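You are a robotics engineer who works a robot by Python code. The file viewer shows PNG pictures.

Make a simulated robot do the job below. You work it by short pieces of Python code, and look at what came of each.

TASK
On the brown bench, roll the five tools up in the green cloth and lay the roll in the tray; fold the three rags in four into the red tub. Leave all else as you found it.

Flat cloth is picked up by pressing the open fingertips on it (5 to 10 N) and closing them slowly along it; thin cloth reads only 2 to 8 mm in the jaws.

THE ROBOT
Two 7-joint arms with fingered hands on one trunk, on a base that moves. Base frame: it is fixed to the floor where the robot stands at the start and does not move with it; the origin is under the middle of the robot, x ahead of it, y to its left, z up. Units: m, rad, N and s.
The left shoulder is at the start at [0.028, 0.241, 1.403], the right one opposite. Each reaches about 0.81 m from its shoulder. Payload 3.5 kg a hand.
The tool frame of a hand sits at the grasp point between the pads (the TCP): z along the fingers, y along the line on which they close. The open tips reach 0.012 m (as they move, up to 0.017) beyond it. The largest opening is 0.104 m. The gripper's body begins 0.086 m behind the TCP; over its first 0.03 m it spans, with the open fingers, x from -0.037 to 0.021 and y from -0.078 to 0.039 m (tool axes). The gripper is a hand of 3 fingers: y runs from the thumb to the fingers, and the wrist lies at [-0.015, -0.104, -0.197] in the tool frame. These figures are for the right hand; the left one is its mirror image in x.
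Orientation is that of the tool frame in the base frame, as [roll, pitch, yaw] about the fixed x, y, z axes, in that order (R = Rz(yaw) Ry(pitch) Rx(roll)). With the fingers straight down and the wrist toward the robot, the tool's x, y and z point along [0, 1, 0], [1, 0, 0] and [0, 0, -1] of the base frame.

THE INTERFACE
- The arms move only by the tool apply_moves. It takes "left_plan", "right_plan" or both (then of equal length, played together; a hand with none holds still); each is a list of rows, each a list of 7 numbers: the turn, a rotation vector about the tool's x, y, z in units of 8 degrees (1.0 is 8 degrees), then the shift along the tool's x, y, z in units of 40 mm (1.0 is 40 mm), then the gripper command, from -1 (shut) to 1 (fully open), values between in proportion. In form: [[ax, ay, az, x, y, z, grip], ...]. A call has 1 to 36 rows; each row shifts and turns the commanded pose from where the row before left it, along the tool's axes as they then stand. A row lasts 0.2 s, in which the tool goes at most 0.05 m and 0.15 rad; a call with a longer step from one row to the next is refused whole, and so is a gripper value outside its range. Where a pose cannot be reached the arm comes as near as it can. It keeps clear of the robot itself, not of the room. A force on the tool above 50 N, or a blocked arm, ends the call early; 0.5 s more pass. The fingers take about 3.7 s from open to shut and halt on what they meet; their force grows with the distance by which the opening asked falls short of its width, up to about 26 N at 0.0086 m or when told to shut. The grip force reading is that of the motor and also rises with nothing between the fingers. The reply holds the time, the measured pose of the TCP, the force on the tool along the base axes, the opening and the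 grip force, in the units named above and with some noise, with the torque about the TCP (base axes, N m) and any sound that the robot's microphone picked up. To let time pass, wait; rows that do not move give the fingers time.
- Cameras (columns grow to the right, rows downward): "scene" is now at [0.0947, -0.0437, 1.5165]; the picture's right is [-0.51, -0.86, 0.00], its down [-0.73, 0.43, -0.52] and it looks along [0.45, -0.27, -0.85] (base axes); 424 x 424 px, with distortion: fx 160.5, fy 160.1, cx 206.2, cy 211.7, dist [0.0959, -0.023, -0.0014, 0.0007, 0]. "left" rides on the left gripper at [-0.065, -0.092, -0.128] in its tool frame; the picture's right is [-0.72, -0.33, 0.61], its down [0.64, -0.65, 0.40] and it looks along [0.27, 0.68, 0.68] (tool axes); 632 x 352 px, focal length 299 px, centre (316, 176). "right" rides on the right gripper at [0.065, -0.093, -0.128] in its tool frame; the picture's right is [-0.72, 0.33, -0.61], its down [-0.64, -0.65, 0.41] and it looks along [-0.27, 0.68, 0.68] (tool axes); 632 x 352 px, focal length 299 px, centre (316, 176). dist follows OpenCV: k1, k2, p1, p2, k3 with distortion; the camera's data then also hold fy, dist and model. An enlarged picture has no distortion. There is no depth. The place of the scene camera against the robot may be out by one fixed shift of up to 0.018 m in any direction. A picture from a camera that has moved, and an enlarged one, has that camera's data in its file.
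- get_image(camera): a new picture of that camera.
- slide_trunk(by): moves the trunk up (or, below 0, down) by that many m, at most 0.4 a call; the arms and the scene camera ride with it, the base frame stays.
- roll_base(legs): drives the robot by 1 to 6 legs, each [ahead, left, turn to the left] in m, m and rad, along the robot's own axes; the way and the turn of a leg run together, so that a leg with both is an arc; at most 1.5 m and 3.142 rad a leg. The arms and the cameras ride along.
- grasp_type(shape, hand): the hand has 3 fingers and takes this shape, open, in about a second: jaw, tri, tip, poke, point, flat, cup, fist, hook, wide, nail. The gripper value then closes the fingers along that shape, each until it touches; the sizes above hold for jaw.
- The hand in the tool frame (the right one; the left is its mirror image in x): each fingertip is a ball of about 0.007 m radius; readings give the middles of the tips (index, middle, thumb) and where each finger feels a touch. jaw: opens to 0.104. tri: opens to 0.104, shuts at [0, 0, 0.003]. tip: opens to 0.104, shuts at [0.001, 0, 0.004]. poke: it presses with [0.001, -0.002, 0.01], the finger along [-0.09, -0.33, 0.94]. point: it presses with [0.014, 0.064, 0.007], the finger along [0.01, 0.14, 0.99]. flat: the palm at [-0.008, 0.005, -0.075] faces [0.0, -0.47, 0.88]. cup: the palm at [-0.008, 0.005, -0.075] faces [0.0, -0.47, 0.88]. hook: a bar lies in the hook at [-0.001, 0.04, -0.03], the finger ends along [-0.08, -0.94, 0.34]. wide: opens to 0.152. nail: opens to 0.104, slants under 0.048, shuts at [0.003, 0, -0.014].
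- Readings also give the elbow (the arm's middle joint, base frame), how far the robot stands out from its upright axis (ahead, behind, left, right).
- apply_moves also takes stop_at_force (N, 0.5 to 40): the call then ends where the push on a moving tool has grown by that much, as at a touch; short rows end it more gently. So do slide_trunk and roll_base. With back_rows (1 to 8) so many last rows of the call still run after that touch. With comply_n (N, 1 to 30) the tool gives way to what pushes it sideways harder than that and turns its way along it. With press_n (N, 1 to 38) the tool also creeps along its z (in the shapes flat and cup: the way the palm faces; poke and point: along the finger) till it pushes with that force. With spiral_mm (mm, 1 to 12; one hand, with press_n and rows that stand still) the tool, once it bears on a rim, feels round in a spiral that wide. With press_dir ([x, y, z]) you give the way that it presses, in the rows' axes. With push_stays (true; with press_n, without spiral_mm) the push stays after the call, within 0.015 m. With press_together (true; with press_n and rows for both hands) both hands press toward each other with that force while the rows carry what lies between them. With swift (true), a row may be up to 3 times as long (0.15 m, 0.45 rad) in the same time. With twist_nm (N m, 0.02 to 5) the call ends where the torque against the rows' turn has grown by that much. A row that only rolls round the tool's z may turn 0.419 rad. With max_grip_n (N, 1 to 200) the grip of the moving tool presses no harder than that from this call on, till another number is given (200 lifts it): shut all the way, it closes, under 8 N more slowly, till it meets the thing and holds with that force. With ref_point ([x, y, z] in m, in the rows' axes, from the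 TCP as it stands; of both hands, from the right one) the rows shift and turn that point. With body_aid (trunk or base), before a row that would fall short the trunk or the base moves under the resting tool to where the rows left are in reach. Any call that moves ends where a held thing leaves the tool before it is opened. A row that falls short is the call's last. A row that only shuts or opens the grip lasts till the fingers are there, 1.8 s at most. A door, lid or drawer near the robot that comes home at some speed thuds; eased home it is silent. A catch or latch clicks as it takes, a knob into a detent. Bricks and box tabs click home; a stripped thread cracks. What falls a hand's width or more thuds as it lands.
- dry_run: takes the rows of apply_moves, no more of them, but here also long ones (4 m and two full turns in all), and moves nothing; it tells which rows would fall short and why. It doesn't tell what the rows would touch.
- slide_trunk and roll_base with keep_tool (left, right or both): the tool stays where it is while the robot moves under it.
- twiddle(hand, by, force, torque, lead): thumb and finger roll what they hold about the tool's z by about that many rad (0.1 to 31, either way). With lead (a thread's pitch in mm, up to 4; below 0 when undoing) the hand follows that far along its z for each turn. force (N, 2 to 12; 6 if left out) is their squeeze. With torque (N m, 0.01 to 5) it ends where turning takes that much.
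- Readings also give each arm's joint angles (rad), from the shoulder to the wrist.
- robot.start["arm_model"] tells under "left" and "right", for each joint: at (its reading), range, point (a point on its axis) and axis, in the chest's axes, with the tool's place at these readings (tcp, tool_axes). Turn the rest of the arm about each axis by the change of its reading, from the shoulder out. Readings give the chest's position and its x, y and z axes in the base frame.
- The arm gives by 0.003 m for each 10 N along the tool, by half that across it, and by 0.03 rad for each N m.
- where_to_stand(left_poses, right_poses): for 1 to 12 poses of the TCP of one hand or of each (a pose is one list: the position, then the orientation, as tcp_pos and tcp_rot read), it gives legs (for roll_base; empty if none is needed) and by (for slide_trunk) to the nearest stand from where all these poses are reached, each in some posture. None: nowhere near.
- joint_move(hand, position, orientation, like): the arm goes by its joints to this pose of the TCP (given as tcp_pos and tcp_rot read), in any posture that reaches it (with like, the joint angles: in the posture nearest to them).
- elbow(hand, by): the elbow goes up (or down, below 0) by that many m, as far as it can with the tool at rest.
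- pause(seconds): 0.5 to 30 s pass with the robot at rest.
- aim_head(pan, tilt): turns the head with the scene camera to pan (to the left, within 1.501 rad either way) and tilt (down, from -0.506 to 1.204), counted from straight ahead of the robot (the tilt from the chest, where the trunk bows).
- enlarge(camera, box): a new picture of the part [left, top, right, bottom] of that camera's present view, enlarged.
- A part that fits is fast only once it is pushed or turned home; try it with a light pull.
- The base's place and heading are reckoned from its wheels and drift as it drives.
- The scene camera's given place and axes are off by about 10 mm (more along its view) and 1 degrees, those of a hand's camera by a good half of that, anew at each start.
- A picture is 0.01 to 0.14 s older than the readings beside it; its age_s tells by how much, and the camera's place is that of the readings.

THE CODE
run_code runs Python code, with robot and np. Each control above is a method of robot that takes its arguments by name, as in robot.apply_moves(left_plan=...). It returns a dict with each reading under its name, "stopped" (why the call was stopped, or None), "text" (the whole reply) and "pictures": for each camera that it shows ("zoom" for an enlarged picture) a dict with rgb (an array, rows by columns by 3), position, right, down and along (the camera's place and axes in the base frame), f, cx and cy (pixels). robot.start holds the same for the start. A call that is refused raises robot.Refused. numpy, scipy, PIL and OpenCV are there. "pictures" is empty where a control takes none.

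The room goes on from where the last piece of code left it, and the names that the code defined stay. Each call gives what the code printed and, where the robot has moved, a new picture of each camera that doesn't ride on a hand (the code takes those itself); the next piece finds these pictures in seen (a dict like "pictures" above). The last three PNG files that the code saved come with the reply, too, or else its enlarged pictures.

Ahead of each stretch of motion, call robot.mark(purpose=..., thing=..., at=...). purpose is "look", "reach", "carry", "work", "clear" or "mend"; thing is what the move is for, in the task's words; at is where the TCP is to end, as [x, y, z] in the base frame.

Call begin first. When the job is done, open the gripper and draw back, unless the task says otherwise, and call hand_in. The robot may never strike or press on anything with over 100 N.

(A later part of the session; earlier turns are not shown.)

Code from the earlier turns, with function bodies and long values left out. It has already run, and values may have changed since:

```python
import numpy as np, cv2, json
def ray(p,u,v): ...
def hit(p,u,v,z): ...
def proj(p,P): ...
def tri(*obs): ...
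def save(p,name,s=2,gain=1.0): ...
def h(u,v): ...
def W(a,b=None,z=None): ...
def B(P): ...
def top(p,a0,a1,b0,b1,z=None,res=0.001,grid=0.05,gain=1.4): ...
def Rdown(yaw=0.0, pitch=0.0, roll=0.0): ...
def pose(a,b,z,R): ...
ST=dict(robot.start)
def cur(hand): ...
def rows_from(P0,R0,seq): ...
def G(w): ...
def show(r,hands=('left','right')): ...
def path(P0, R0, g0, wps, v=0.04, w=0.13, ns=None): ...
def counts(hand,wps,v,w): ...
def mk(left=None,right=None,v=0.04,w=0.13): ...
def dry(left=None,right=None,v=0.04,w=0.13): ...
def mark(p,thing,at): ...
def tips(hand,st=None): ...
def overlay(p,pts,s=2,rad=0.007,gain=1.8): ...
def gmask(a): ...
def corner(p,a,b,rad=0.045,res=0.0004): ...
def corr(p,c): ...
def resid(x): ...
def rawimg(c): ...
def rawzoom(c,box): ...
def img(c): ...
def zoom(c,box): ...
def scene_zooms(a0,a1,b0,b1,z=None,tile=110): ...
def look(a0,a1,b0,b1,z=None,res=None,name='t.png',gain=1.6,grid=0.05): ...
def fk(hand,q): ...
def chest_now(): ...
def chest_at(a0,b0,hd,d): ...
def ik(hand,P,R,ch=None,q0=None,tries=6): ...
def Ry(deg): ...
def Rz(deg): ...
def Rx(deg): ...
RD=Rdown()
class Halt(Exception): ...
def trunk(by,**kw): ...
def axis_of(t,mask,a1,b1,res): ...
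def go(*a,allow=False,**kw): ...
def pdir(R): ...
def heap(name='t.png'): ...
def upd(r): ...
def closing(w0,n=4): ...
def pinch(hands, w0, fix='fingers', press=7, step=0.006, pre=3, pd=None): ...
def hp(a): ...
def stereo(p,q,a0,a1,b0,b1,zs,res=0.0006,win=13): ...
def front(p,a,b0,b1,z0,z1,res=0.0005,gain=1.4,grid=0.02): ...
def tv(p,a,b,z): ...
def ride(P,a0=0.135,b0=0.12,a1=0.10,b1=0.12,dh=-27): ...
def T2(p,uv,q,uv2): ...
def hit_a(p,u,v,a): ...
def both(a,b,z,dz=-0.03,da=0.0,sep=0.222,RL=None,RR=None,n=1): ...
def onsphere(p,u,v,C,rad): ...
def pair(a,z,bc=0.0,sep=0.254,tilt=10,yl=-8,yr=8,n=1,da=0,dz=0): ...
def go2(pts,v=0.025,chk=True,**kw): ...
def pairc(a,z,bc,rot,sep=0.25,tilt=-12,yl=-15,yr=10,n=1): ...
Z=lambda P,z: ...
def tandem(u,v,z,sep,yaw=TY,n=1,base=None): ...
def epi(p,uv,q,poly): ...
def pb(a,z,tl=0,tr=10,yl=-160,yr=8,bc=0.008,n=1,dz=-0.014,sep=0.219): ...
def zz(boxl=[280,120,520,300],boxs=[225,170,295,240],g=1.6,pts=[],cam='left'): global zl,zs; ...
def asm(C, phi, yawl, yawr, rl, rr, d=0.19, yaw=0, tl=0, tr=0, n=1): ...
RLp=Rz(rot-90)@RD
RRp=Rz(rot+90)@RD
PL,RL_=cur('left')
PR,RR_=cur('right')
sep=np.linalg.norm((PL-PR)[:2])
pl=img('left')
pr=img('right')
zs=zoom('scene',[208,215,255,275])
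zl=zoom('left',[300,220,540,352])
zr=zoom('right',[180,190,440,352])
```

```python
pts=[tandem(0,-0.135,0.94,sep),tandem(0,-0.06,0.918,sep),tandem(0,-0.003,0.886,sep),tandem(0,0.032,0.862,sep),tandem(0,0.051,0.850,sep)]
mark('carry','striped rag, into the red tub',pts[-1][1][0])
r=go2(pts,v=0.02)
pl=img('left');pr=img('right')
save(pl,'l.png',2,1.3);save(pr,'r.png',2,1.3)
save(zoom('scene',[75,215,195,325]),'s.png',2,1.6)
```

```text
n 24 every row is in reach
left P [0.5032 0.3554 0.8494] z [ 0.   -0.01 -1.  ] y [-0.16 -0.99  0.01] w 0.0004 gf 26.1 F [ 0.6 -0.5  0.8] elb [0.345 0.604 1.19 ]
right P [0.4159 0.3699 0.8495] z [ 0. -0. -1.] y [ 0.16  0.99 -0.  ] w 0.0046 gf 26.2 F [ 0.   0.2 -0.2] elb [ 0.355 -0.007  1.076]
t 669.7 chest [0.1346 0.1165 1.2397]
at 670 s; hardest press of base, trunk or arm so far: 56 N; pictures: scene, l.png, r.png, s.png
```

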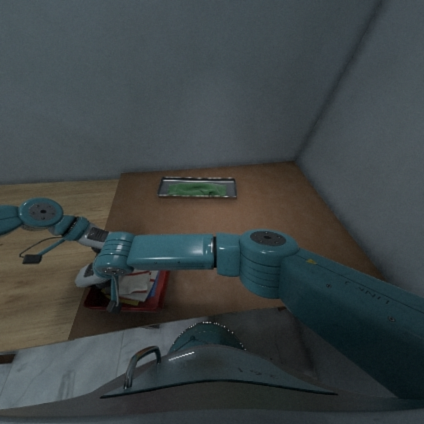

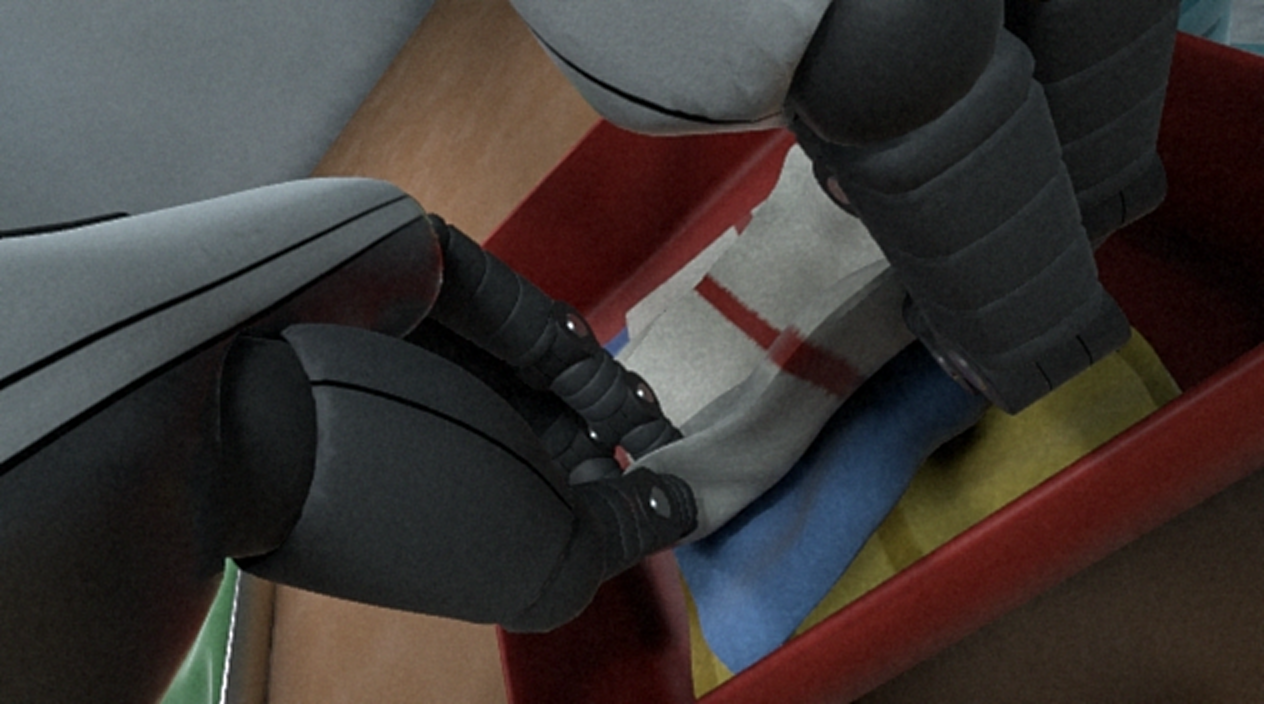

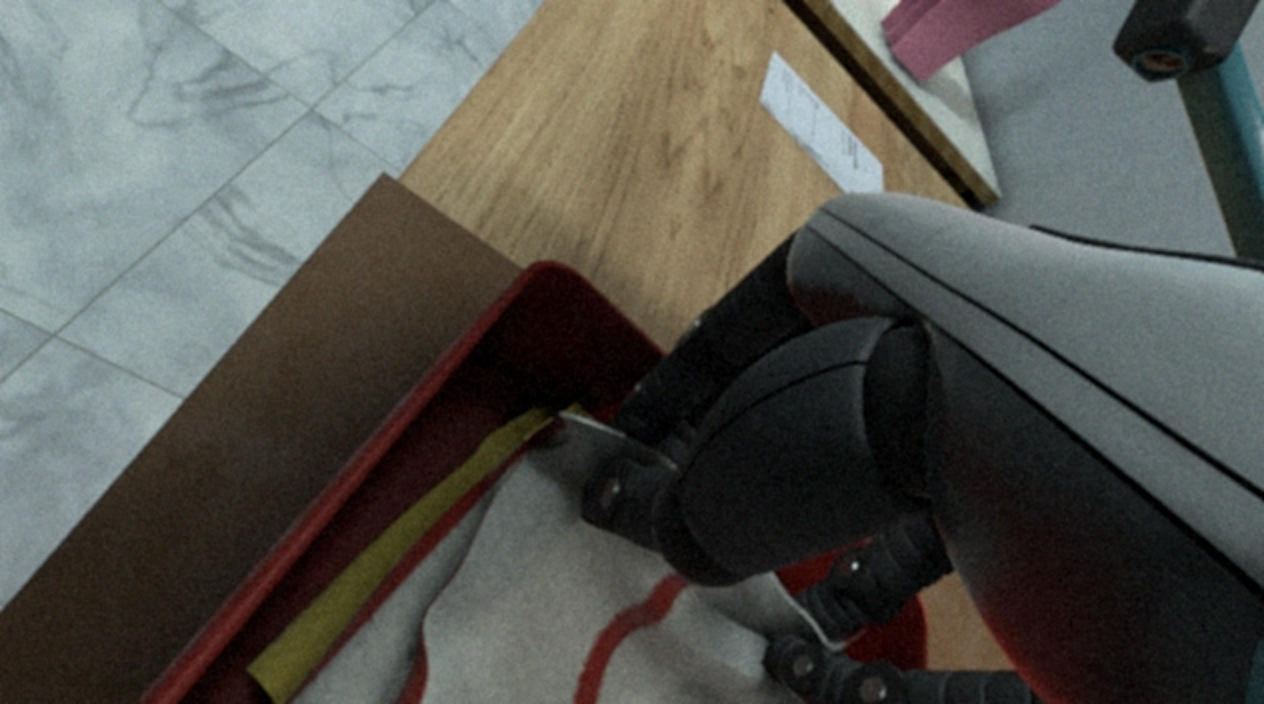

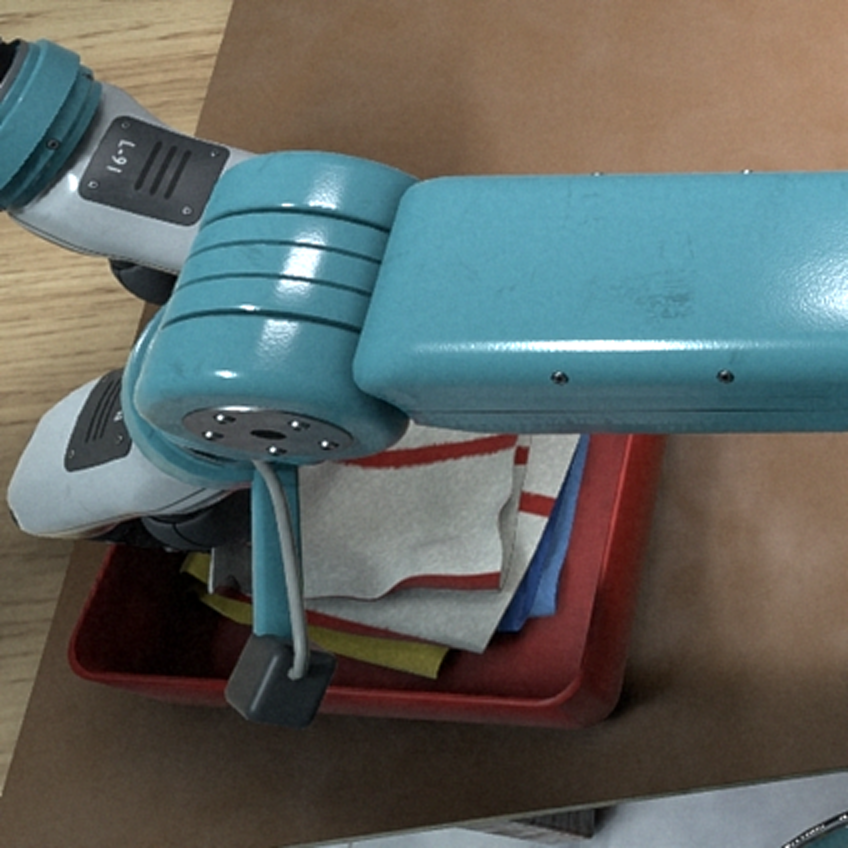

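```python
zs=zoom('scene',[120,260,170,310]);save(zs,'s.png',2,1.8)
zl=zoom('left',[280,50,470,290]);save(zl,'l.png',2,1.8)
z0=zoom('scene',[75,215,195,325])
for n,uv,z in [('top near',(500,585),0.82),('low near',(485,650),0.81),('top stripe',(515,440),0.82),('2nd stripe',(527,455),0.815),('low stripe',(552,505),0.812)]:
    print(n,B(hit(z0,*h(*uv),z)).round(3))
for n,uv,z in [('top stripe',(700,285),0.82),('low far',(627,312),0.812),('x',(735,228),0.812),('top near',(795,145),0.82)]:
    print(n,B(hit(pl,*h(*uv),z)).round(3))
```

```text
top near [0.391 0.274 0.82 ]
low near [0.369 0.281 0.81 ]
top stripe [0.45  0.272 0.82 ]
2nd stripe [0.445 0.268 0.815]
low stripe [0.422 0.256 0.812]
top stripe [0.456 0.29  0.82 ]
low far [0.483 0.259 0.812]
x [0.432 0.275 0.812]
top near [0.399 0.28  0.82 ]
at 670 s; hardest press of base, trunk or arm so far: 56 N; pictures: s.png, l.png
```

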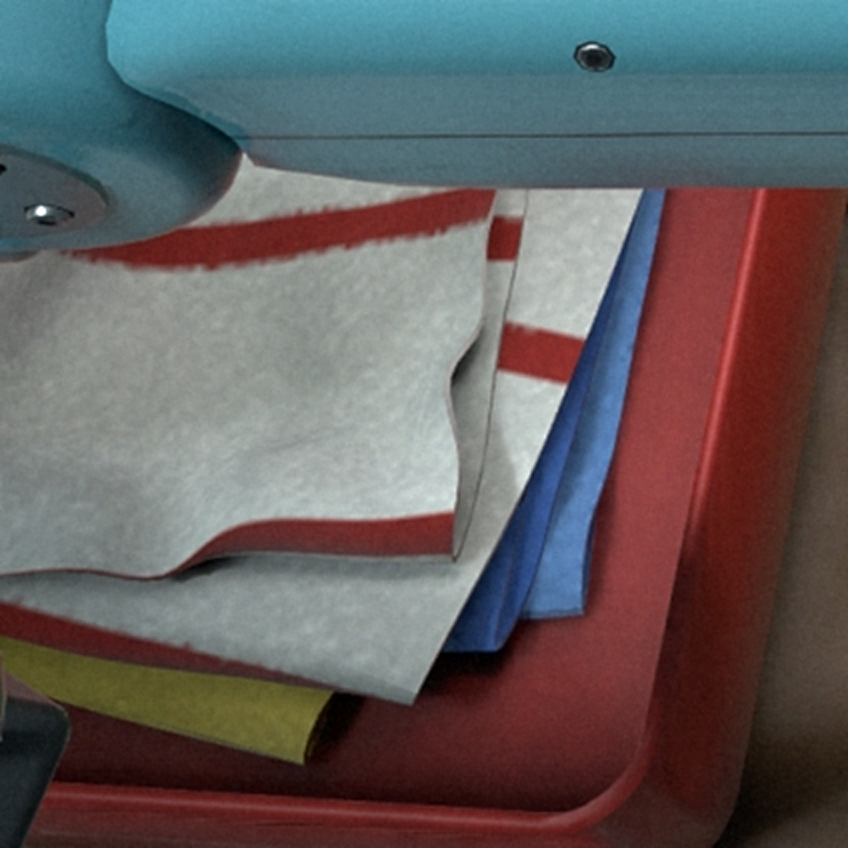

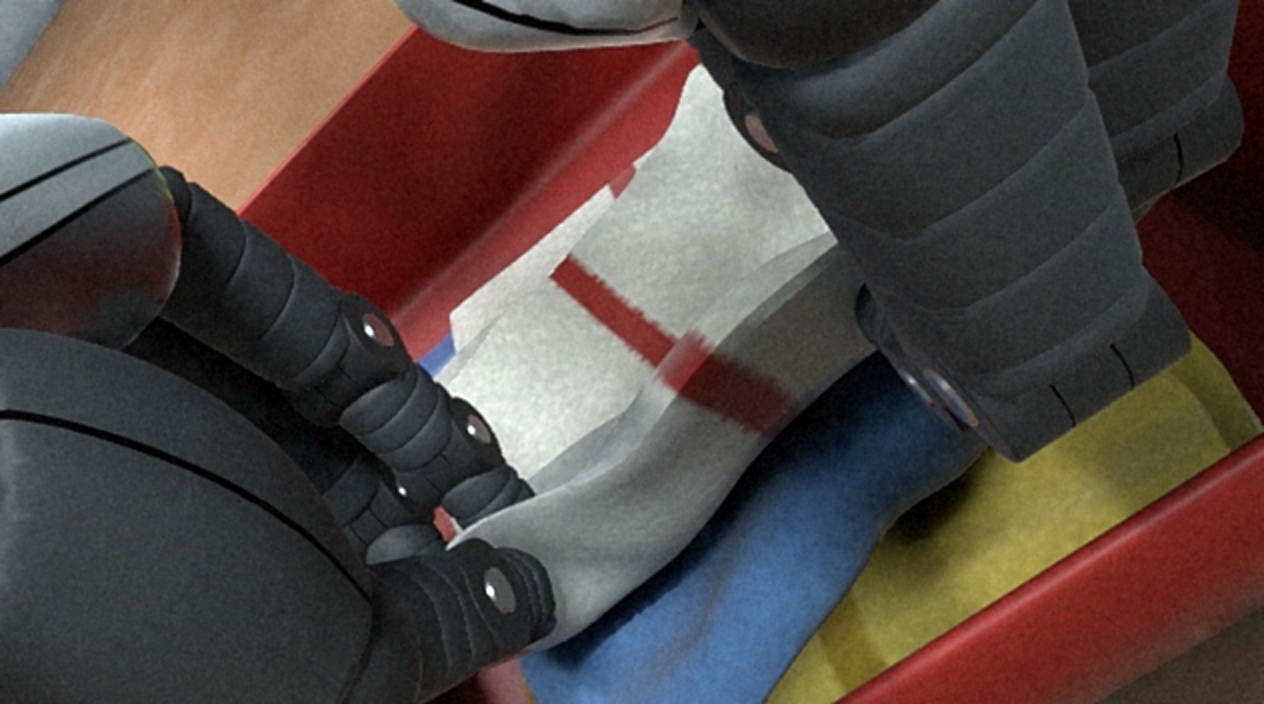

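```python
a1=tandem(0,0.058,0.845,sep,n=2)
go([a1[0],(None,None,G(0.022),3)],[a1[1],(None,None,G(0.022),3)],v=0.015,allow=True)
a2=tandem(0,0.064,0.89,sep)
mark('clear','striped rag',a2[1][0])
go([a2[0]],[a2[1]],v=0.015,allow=True)
pl=img('left');pr=img('right')
save(pl,'l.png',2,1.5);save(pr,'r.png',2,1.6)
save(zoom('scene',[75,215,195,325]),'s.png',2,1.6)
```

```text
NOTE ['right hand out of reach, approached as far as the arm can: row 2 (row 2: joint 2 at its end (1 is at the shoulder); short by 0.004 m and 0.0 rad)']
left P [0.5055 0.3615 0.8448] z [ 0.  0. -1.] y [-0.17 -0.99 -0.  ] w 0.0004 gf 26.2 F [-0.5 -0.7  0.6] elb [0.345 0.603 1.188]
right P [0.4168 0.373  0.8468] z [ 0. -0. -1.] y [ 0.17  0.99 -0.  ] w 0.0046 gf 25.8 F [ 0.4 -0.4  0.2] elb [ 0.352 -0.003  1.076]
t 670.5 chest [0.1346 0.1162 1.2397]
NOTE ['right hand out of reach, approached as far as the arm can: row 1 (row 1: joint 2 at its end (1 is at the shoulder); short by 0.005 m and 0.0 rad)']
left P [0.5057 0.3629 0.8564] z [ 0.  0. -1.] y [-0.17 -0.99 -0.  ] w 0.019 gf 0.0 F [-0.1 -0.1 -0.1] elb [0.342 0.606 1.193]
right P [0.4178 0.373  0.8527] z [ 0. -0. -1.] y [ 0.17  0.99 -0.  ] w 0.019 gf 0.1 F [-0.5  0.9 -0.6] elb [ 0.355 -0.004  1.078]
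t 671.3 chest [0.1347 0.1164 1.2397]
at 672 s; hardest press of base, trunk or arm so far: 56 N; pictures: scene, l.png, r.png, s.png
```

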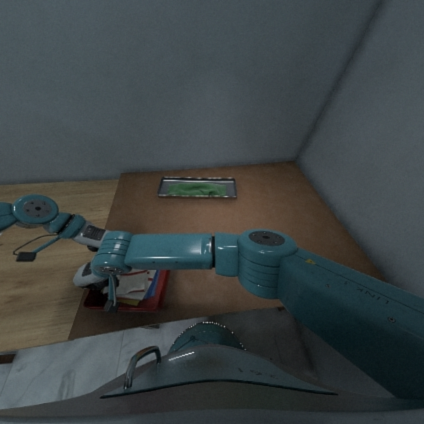

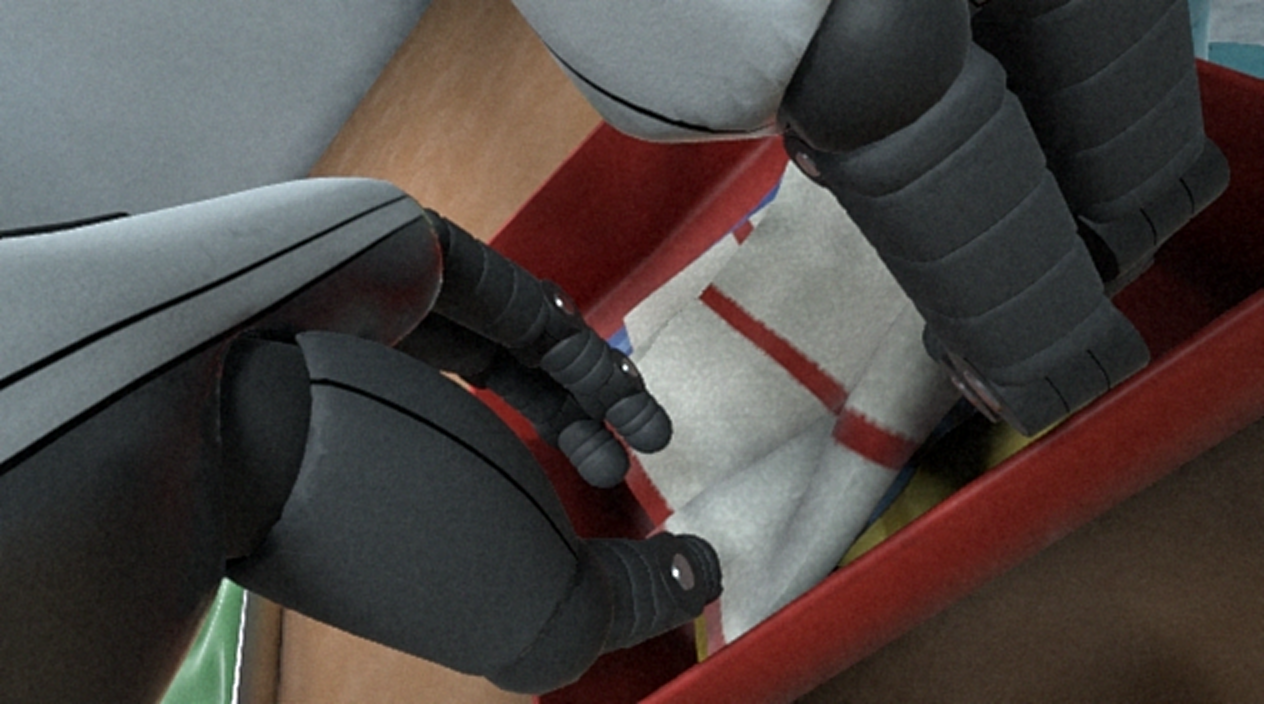

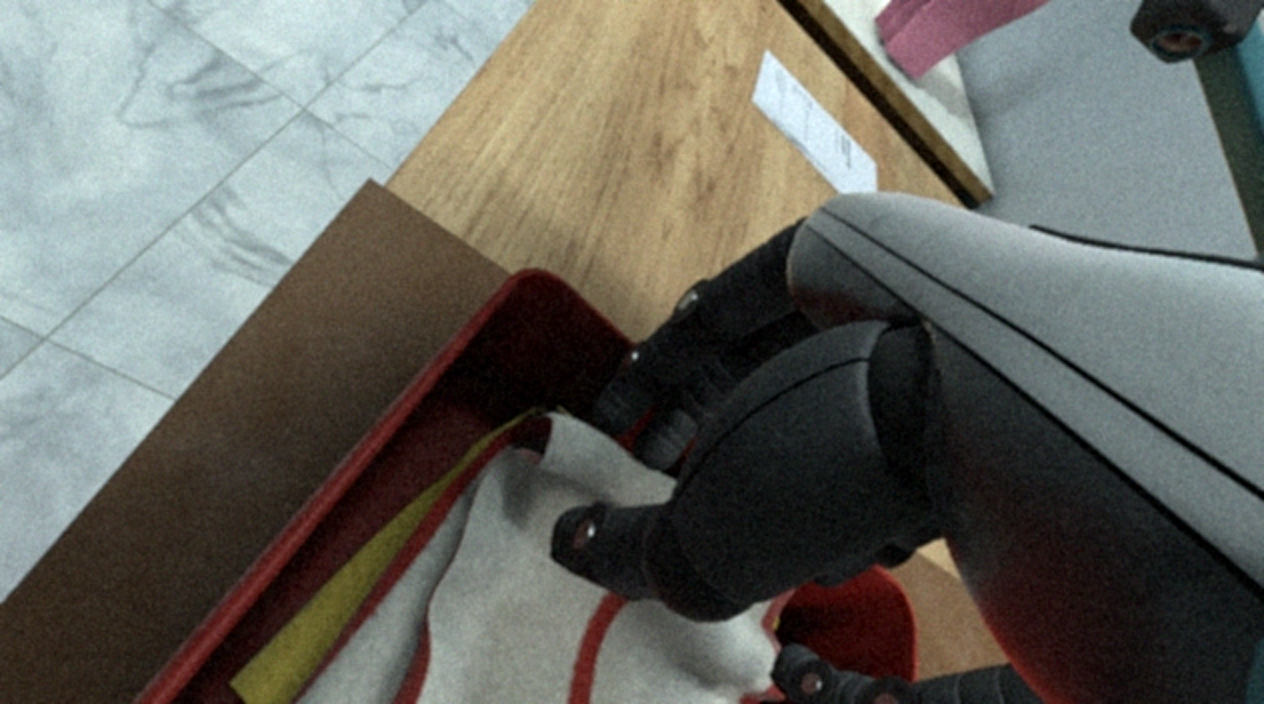

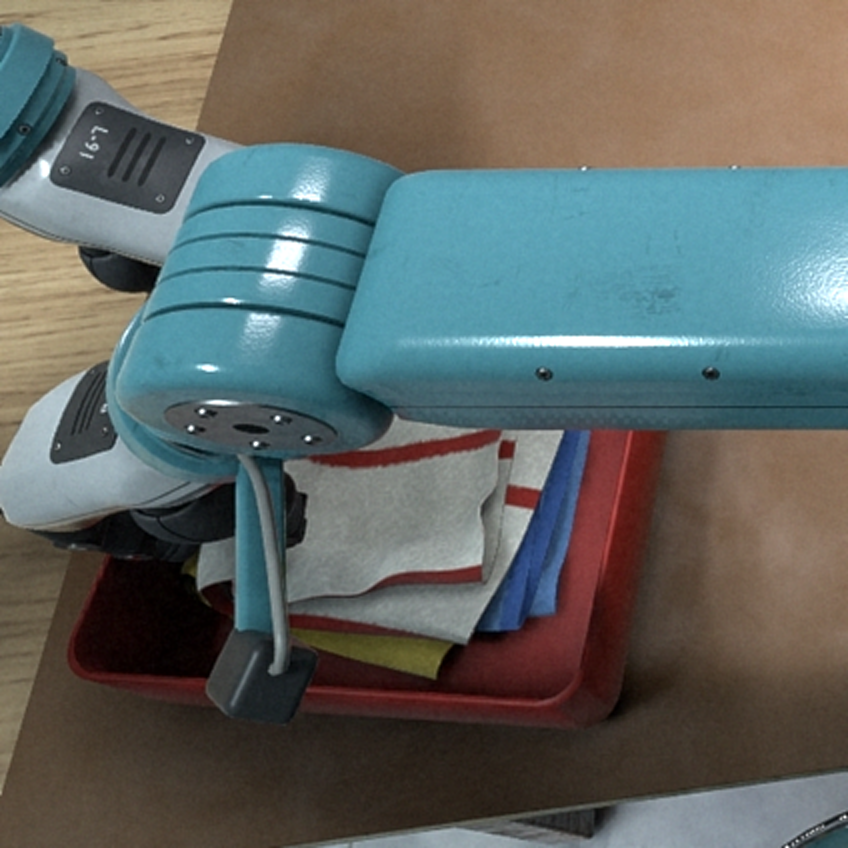

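```python
PL,RL_=cur('left');PR,RR_=cur('right')
Lw=[(PL+[0,0,0.045],RL_,G(0.03)),(PL+[0.06,0.02,0.10],RL_,G(0.05))]
Rw=[(PR+[0,-0.004,0.045],RR_,G(0.03)),([0.45,0.12,0.95],Rz(70)@RD,G(0.05))]
if dry(Lw,Rw,v=0.03):
    mark('clear','striped rag',[0.45,0.12,0.95])
    go(Lw,Rw,v=0.03,allow=True)
    pl=img('left');pr=img('right')
    save(pl,'l.png',2,1.5);save(pr,'r.png',2,1.6)
    ps=look(0.32,0.60,0.18,0.46,z=0.815,gain=1.8)
```

```text
n 11 every row is in reach
left P [0.5654 0.3833 0.956 ] z [-0.  0. -1.] y [-0.17 -0.99 -0.  ] w 0.0483 gf 0.0 F [ 0.2  0.2 -0.1] elb [0.354 0.602 1.219]
right P [0.4495 0.12   0.9503] z [ 0.    0.01 -1.  ] y [0.34 0.94 0.01] w 0.0486 gf 0.0 F [-0.3  0.6 -0.6] elb [ 0.369 -0.256  1.114]
t 674.3 chest [0.1343 0.1166 1.2411]
t.png res 0.00028000000000000003 a1 0.6 b1 0.46
at 674 s; hardest press of base, trunk or arm so far: 56 N; pictures: scene, l.png, r.png, t.png
```

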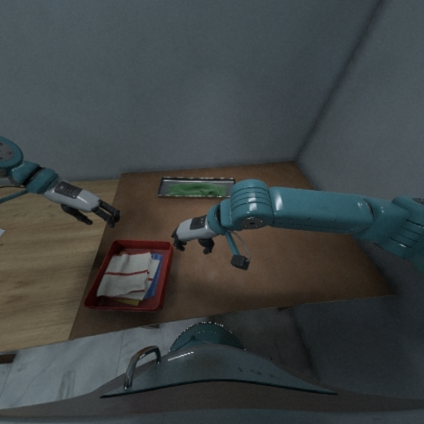

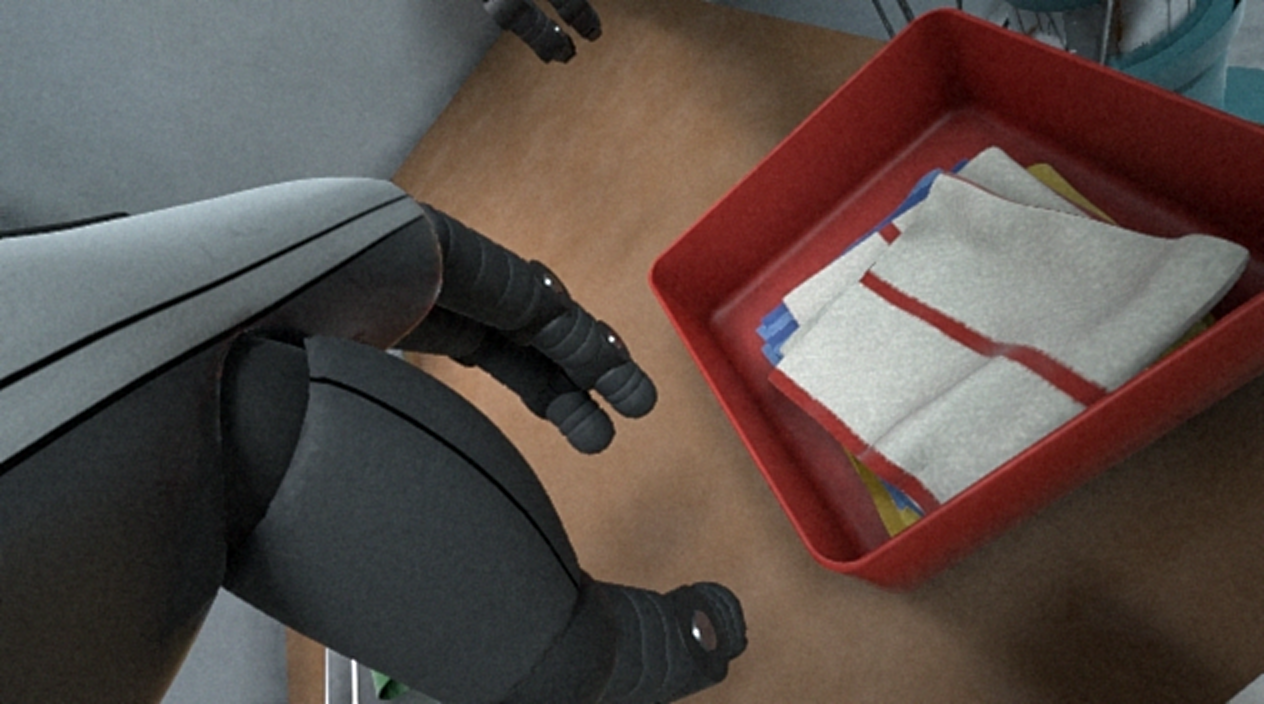

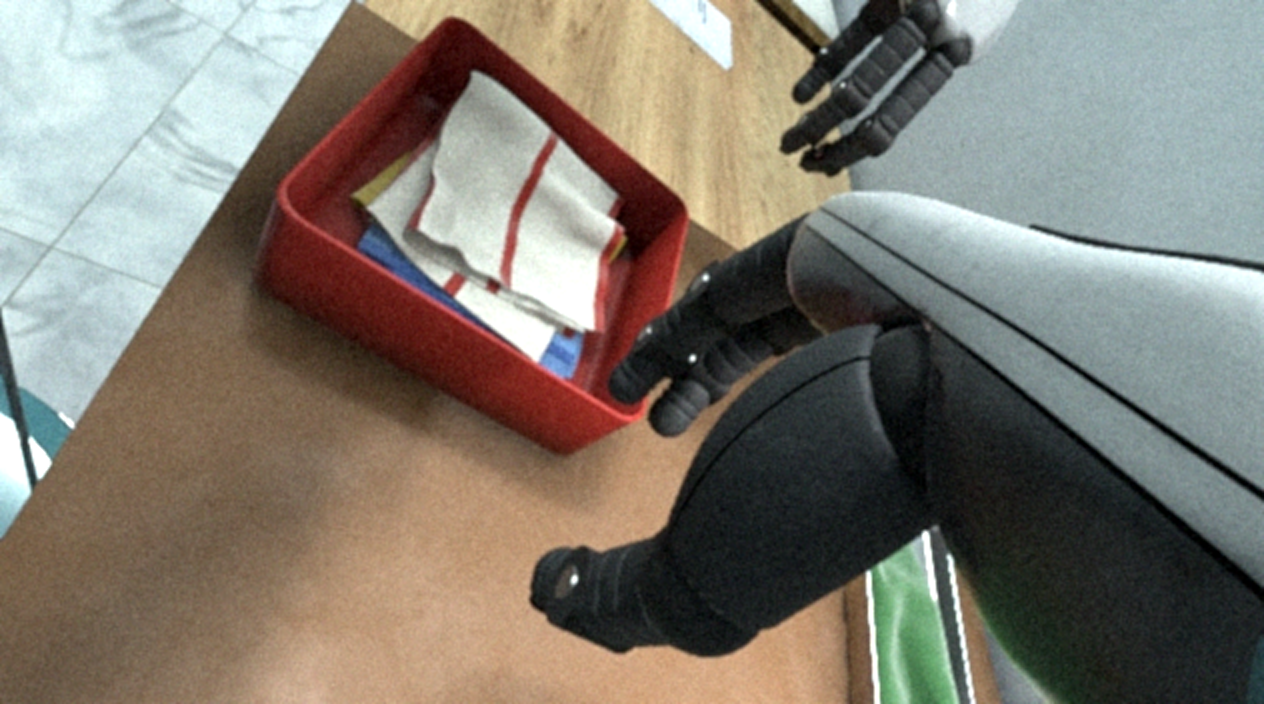

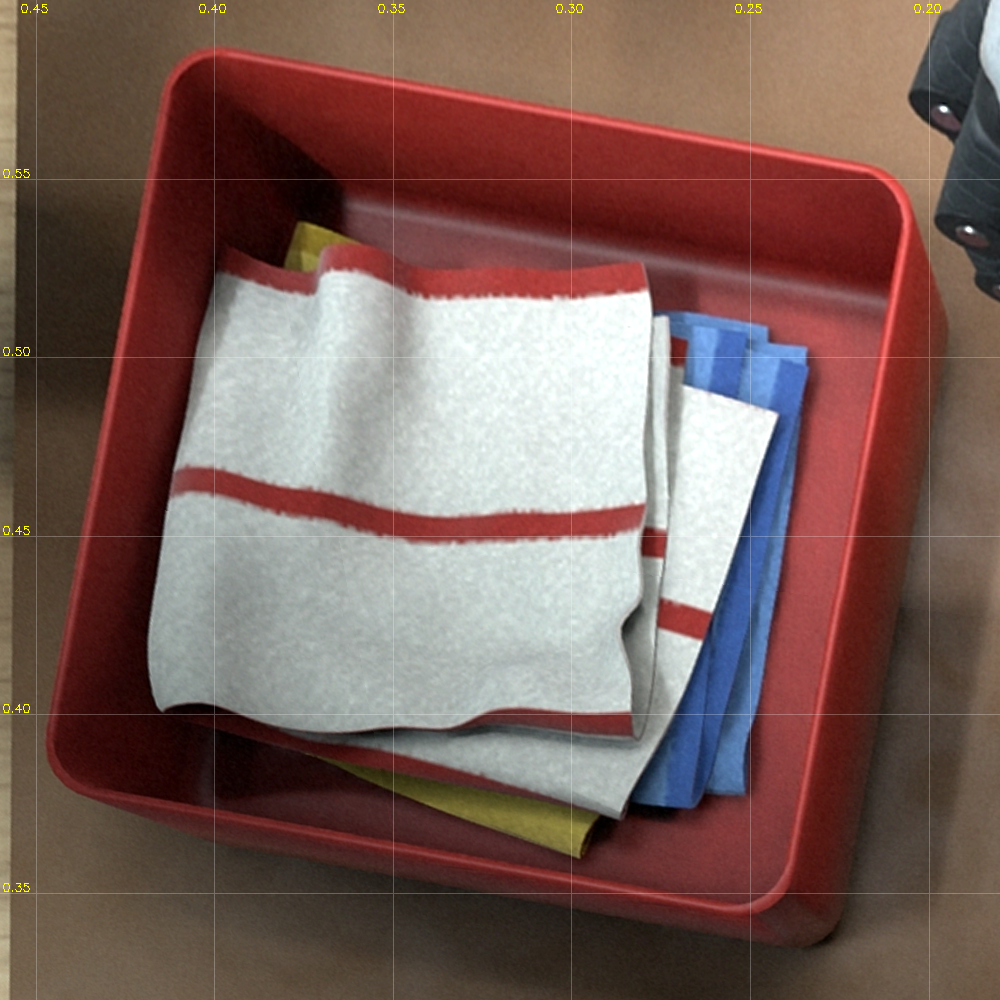

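```python
zr=zoom('right',[165,20,325,200]);zl=zoom('left',[365,60,632,280]);zs=zoom('scene',[90,245,170,310])
save(zr,'r.png',2,1.4);save(zl,'l.png',2,1.6);save(zs,'s.png',2,1.8)
```

```text
at 674 s; hardest press of base, trunk or arm so far: 56 N; pictures: r.png, l.png, s.png
```

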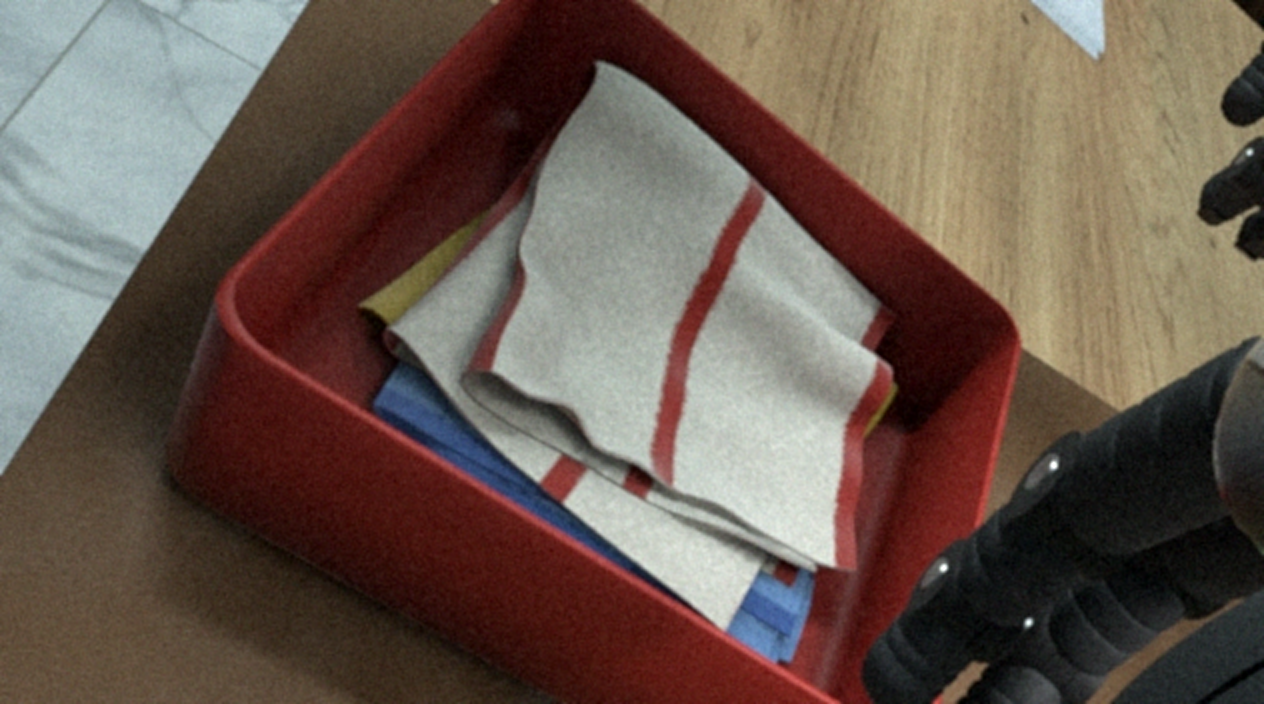

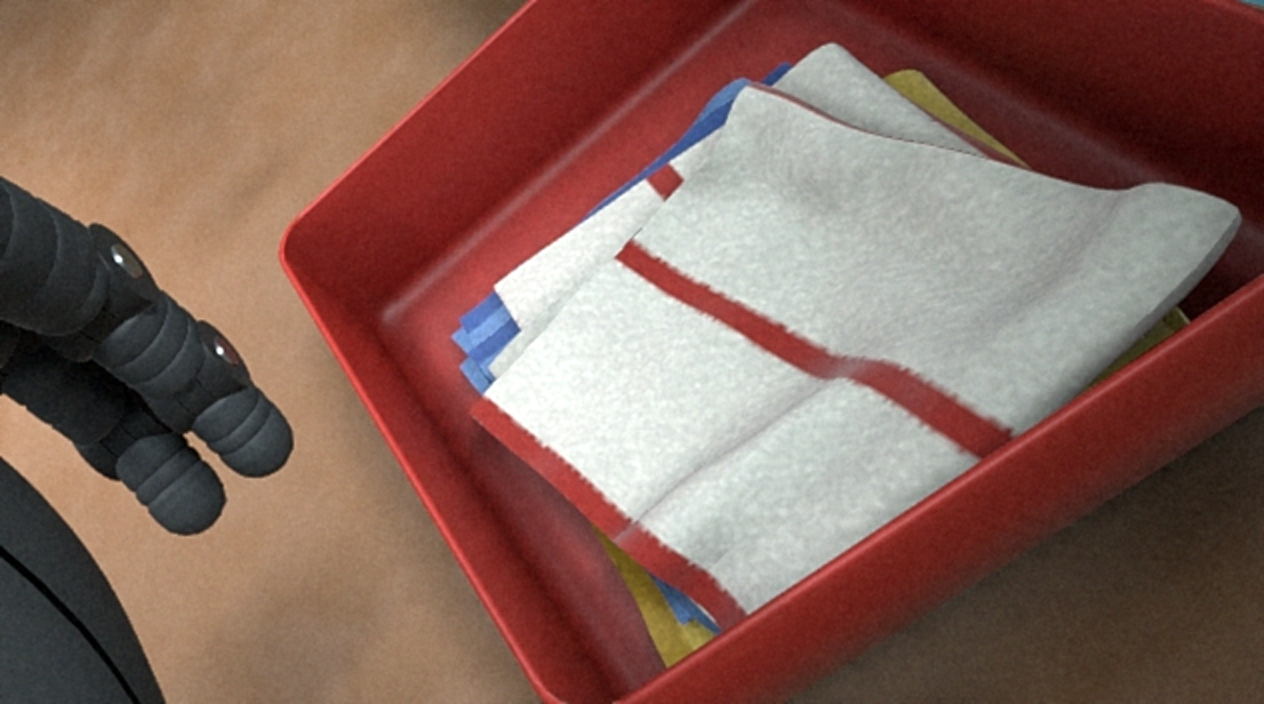

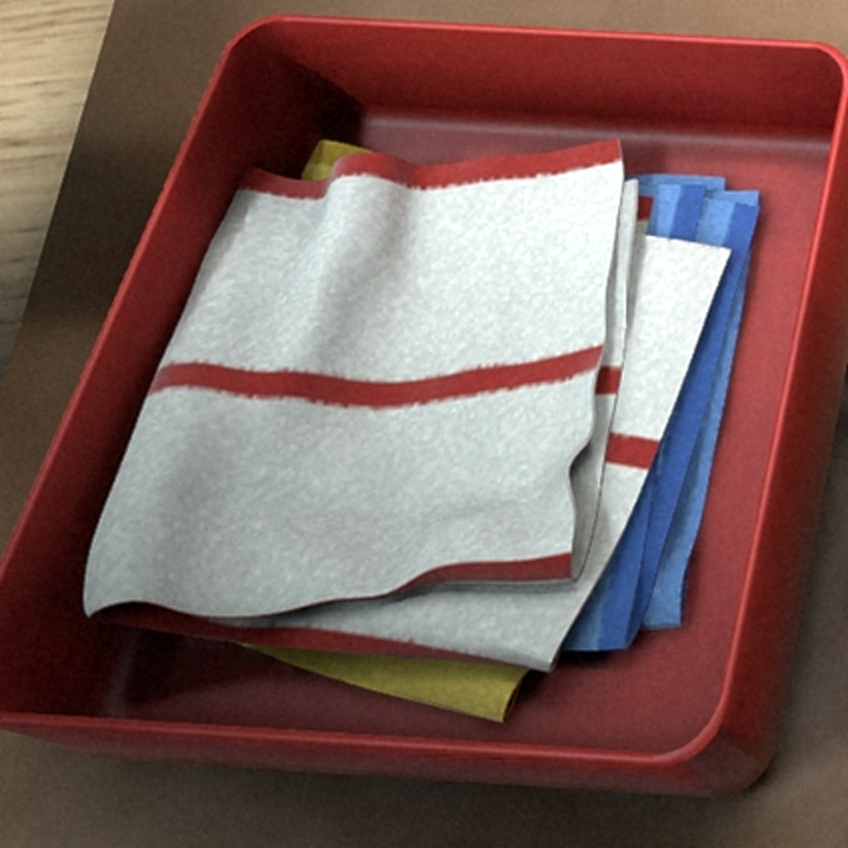

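```python
pts={}
for n,l,r_,s in [('c1',(470,413),(853,571),(620,139)),('c2',(488,368),(815,569),(637,180)),('c3',(494,288),None,(730,249)),('c4',None,(790,585),(653,198)),
                 ('topnear',(747,84),(490,372),(571,556)),('lownear',(833,42),(388,330),(553,668)),('stripeR',(625,250),(664,482),(600,358)),('apexnear',(1238,212),(597,62),(88,612)),('apexfar',None,(896,317),(250,167)),('hump',(628,535),(892,370),(360,152))]:
    o=[]
    if l and r_: o.append(T2(zl,l,zr,r_))
    if l: o.append(T2(zl,l,zs,s))
    if r_: o.append(T2(zr,r_,zs,s))
    pts[n]=np.mean([x[0] for x in o],0);print(n,pts[n].round(4),[x[1] for x in o])
for a_ in ('c1','c2','c4'): print(a_,np.linalg.norm(pts[a_]-pts['c3']).round(3))
```

```text
c1 [0.5295 0.2821 0.8068] [0.001, 0.0001, 0.001]
c2 [0.5143 0.2753 0.8074] [0.0009, 0.0002, 0.0008]
c3 [0.4915 0.2464 0.7981] [0.0001]
c4 [0.5111 0.2725 0.7978] [0.001]
topnear [0.3989 0.2825 0.8163] [0.0004, 0.0002, 0.0006]
lownear [0.3725 0.2878 0.8067] [0.0007, 0.0001, 0.0007]
stripeR [0.4581 0.2827 0.8055] [0.0002, 0.0, 0.0004]
apexnear [0.3959 0.4045 0.8344] [0.0007, 0.0003, 0.0009]
apexfar [0.5291 0.3955 0.8183] [0.0005]
hump [0.525  0.3578 0.8266] [0.0007, 0.0006, 0.0013]
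c1 0.053
c2 0.038
c4 0.033
at 674 s; hardest press of base, trunk or arm so far: 56 N; pictures: none, as the robot has not moved
```

```python
RS=Rz(-3)@RD
Ps=np.array([0.452,0.303,0.824])
Lw=[([0.47,0.315,0.885],Rz(-12)@RD,G(0.061)),(Ps,RS,G(0.061))]
if dry(Lw,None,v=0.025):
    mark('mend','striped rag, square the upper half',Ps)
    go(Lw,None,v=0.025)
    r=go([(None,None,None,3)],None)
    print(ST['left_mean force'],[B(t) for t in tips('left')])
    pl=img('left');save(pl,'l.png',2,1.8)
    save(zoom('right',[165,20,325,200]),'r.png',2,1.5)
```

```text
n 15 every row is in reach
left P [0.4522 0.3022 0.8244] z [ 0. -0. -1.] y [ 1.   -0.05  0.  ] w 0.0597 gf 0.1 F [ 0.  -0.1  0.7] elb [0.348 0.582 1.129]
t 677.8 chest [0.1346 0.1165 1.24  ]
left P [0.4522 0.3022 0.8243] z [ 0. -0. -1.] y [ 1.   -0.06  0.  ] w 0.0597 gf 0.1 F [ 0.3 -0.4  1. ] elb [0.348 0.582 1.129]
t 678.6 chest [0.1346 0.1163 1.2401]
[-0.03, -0.18, 0.64] [array([0.4903, 0.294 , 0.8207]), array([0.4914, 0.3112, 0.8197]), array([0.4147, 0.3044, 0.8212])]
at 679 s; hardest press of base, trunk or arm so far: 56 N; pictures: scene, l.png, r.png
```

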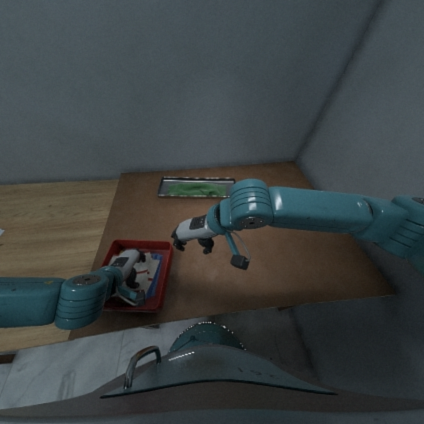

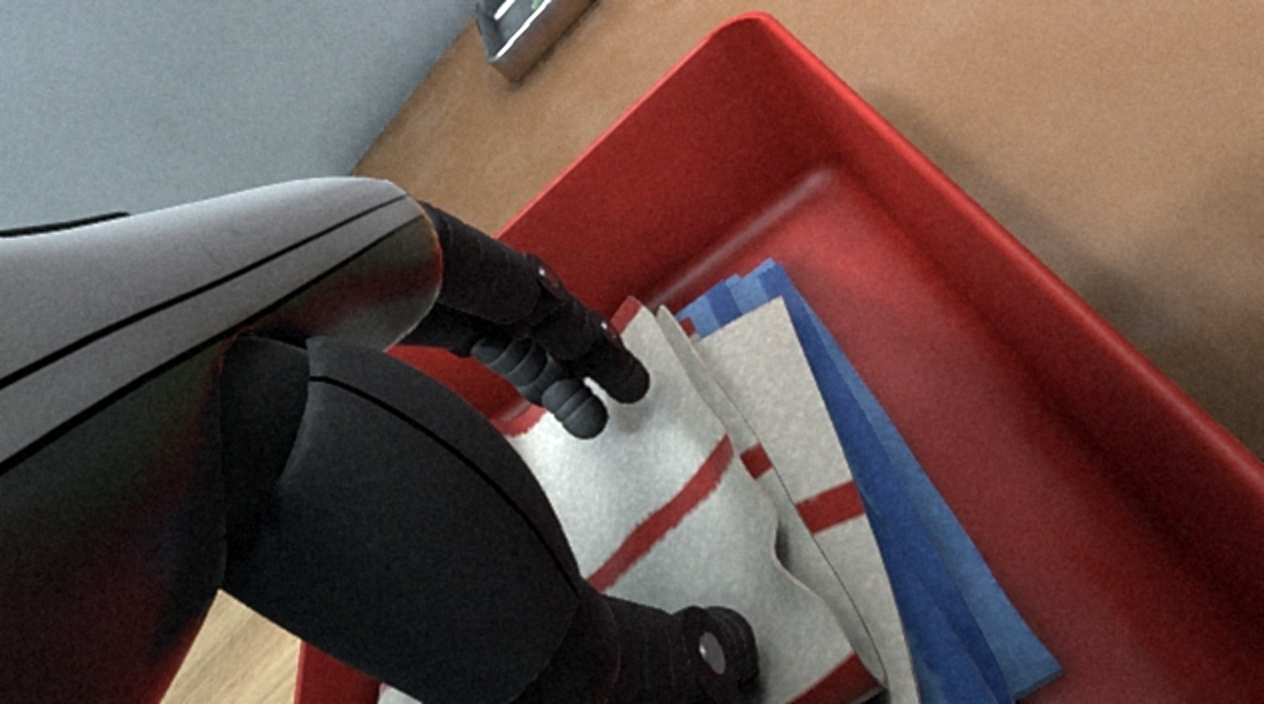

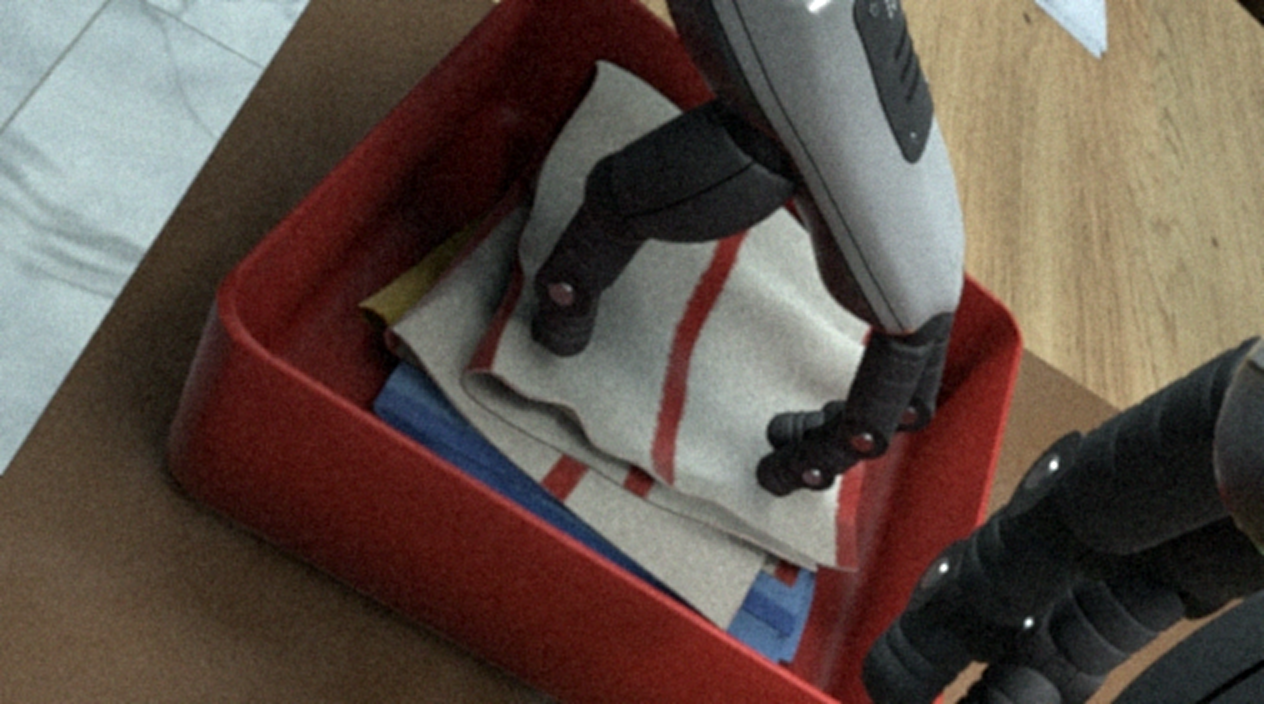

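```python
r=go([(Z(Ps,0.815),RS,None,2),(None,None,None,3)],None,v=0.006)
print(ST['left_mean force'],[B(t) for t in tips('left')])
pl=img('left');save(pl,'l.png',2,1.8)
save(zoom('right',[165,20,325,200]),'r.png',2,1.5)
```

```text
left P [0.4523 0.3026 0.8152] z [ 0. -0. -1.] y [ 1.   -0.06  0.  ] w 0.0597 gf 0.1 F [0.3 0.3 0.9] elb [0.348 0.58  1.125]
t 679.7 chest [0.1346 0.1163 1.2401]
[0.33, 0.21, 0.56] [array([0.4904, 0.2944, 0.8116]), array([0.4915, 0.3116, 0.8106]), array([0.4148, 0.3048, 0.8121])]
at 680 s; hardest press of base, trunk or arm so far: 56 N; pictures: scene, l.png, r.png
```

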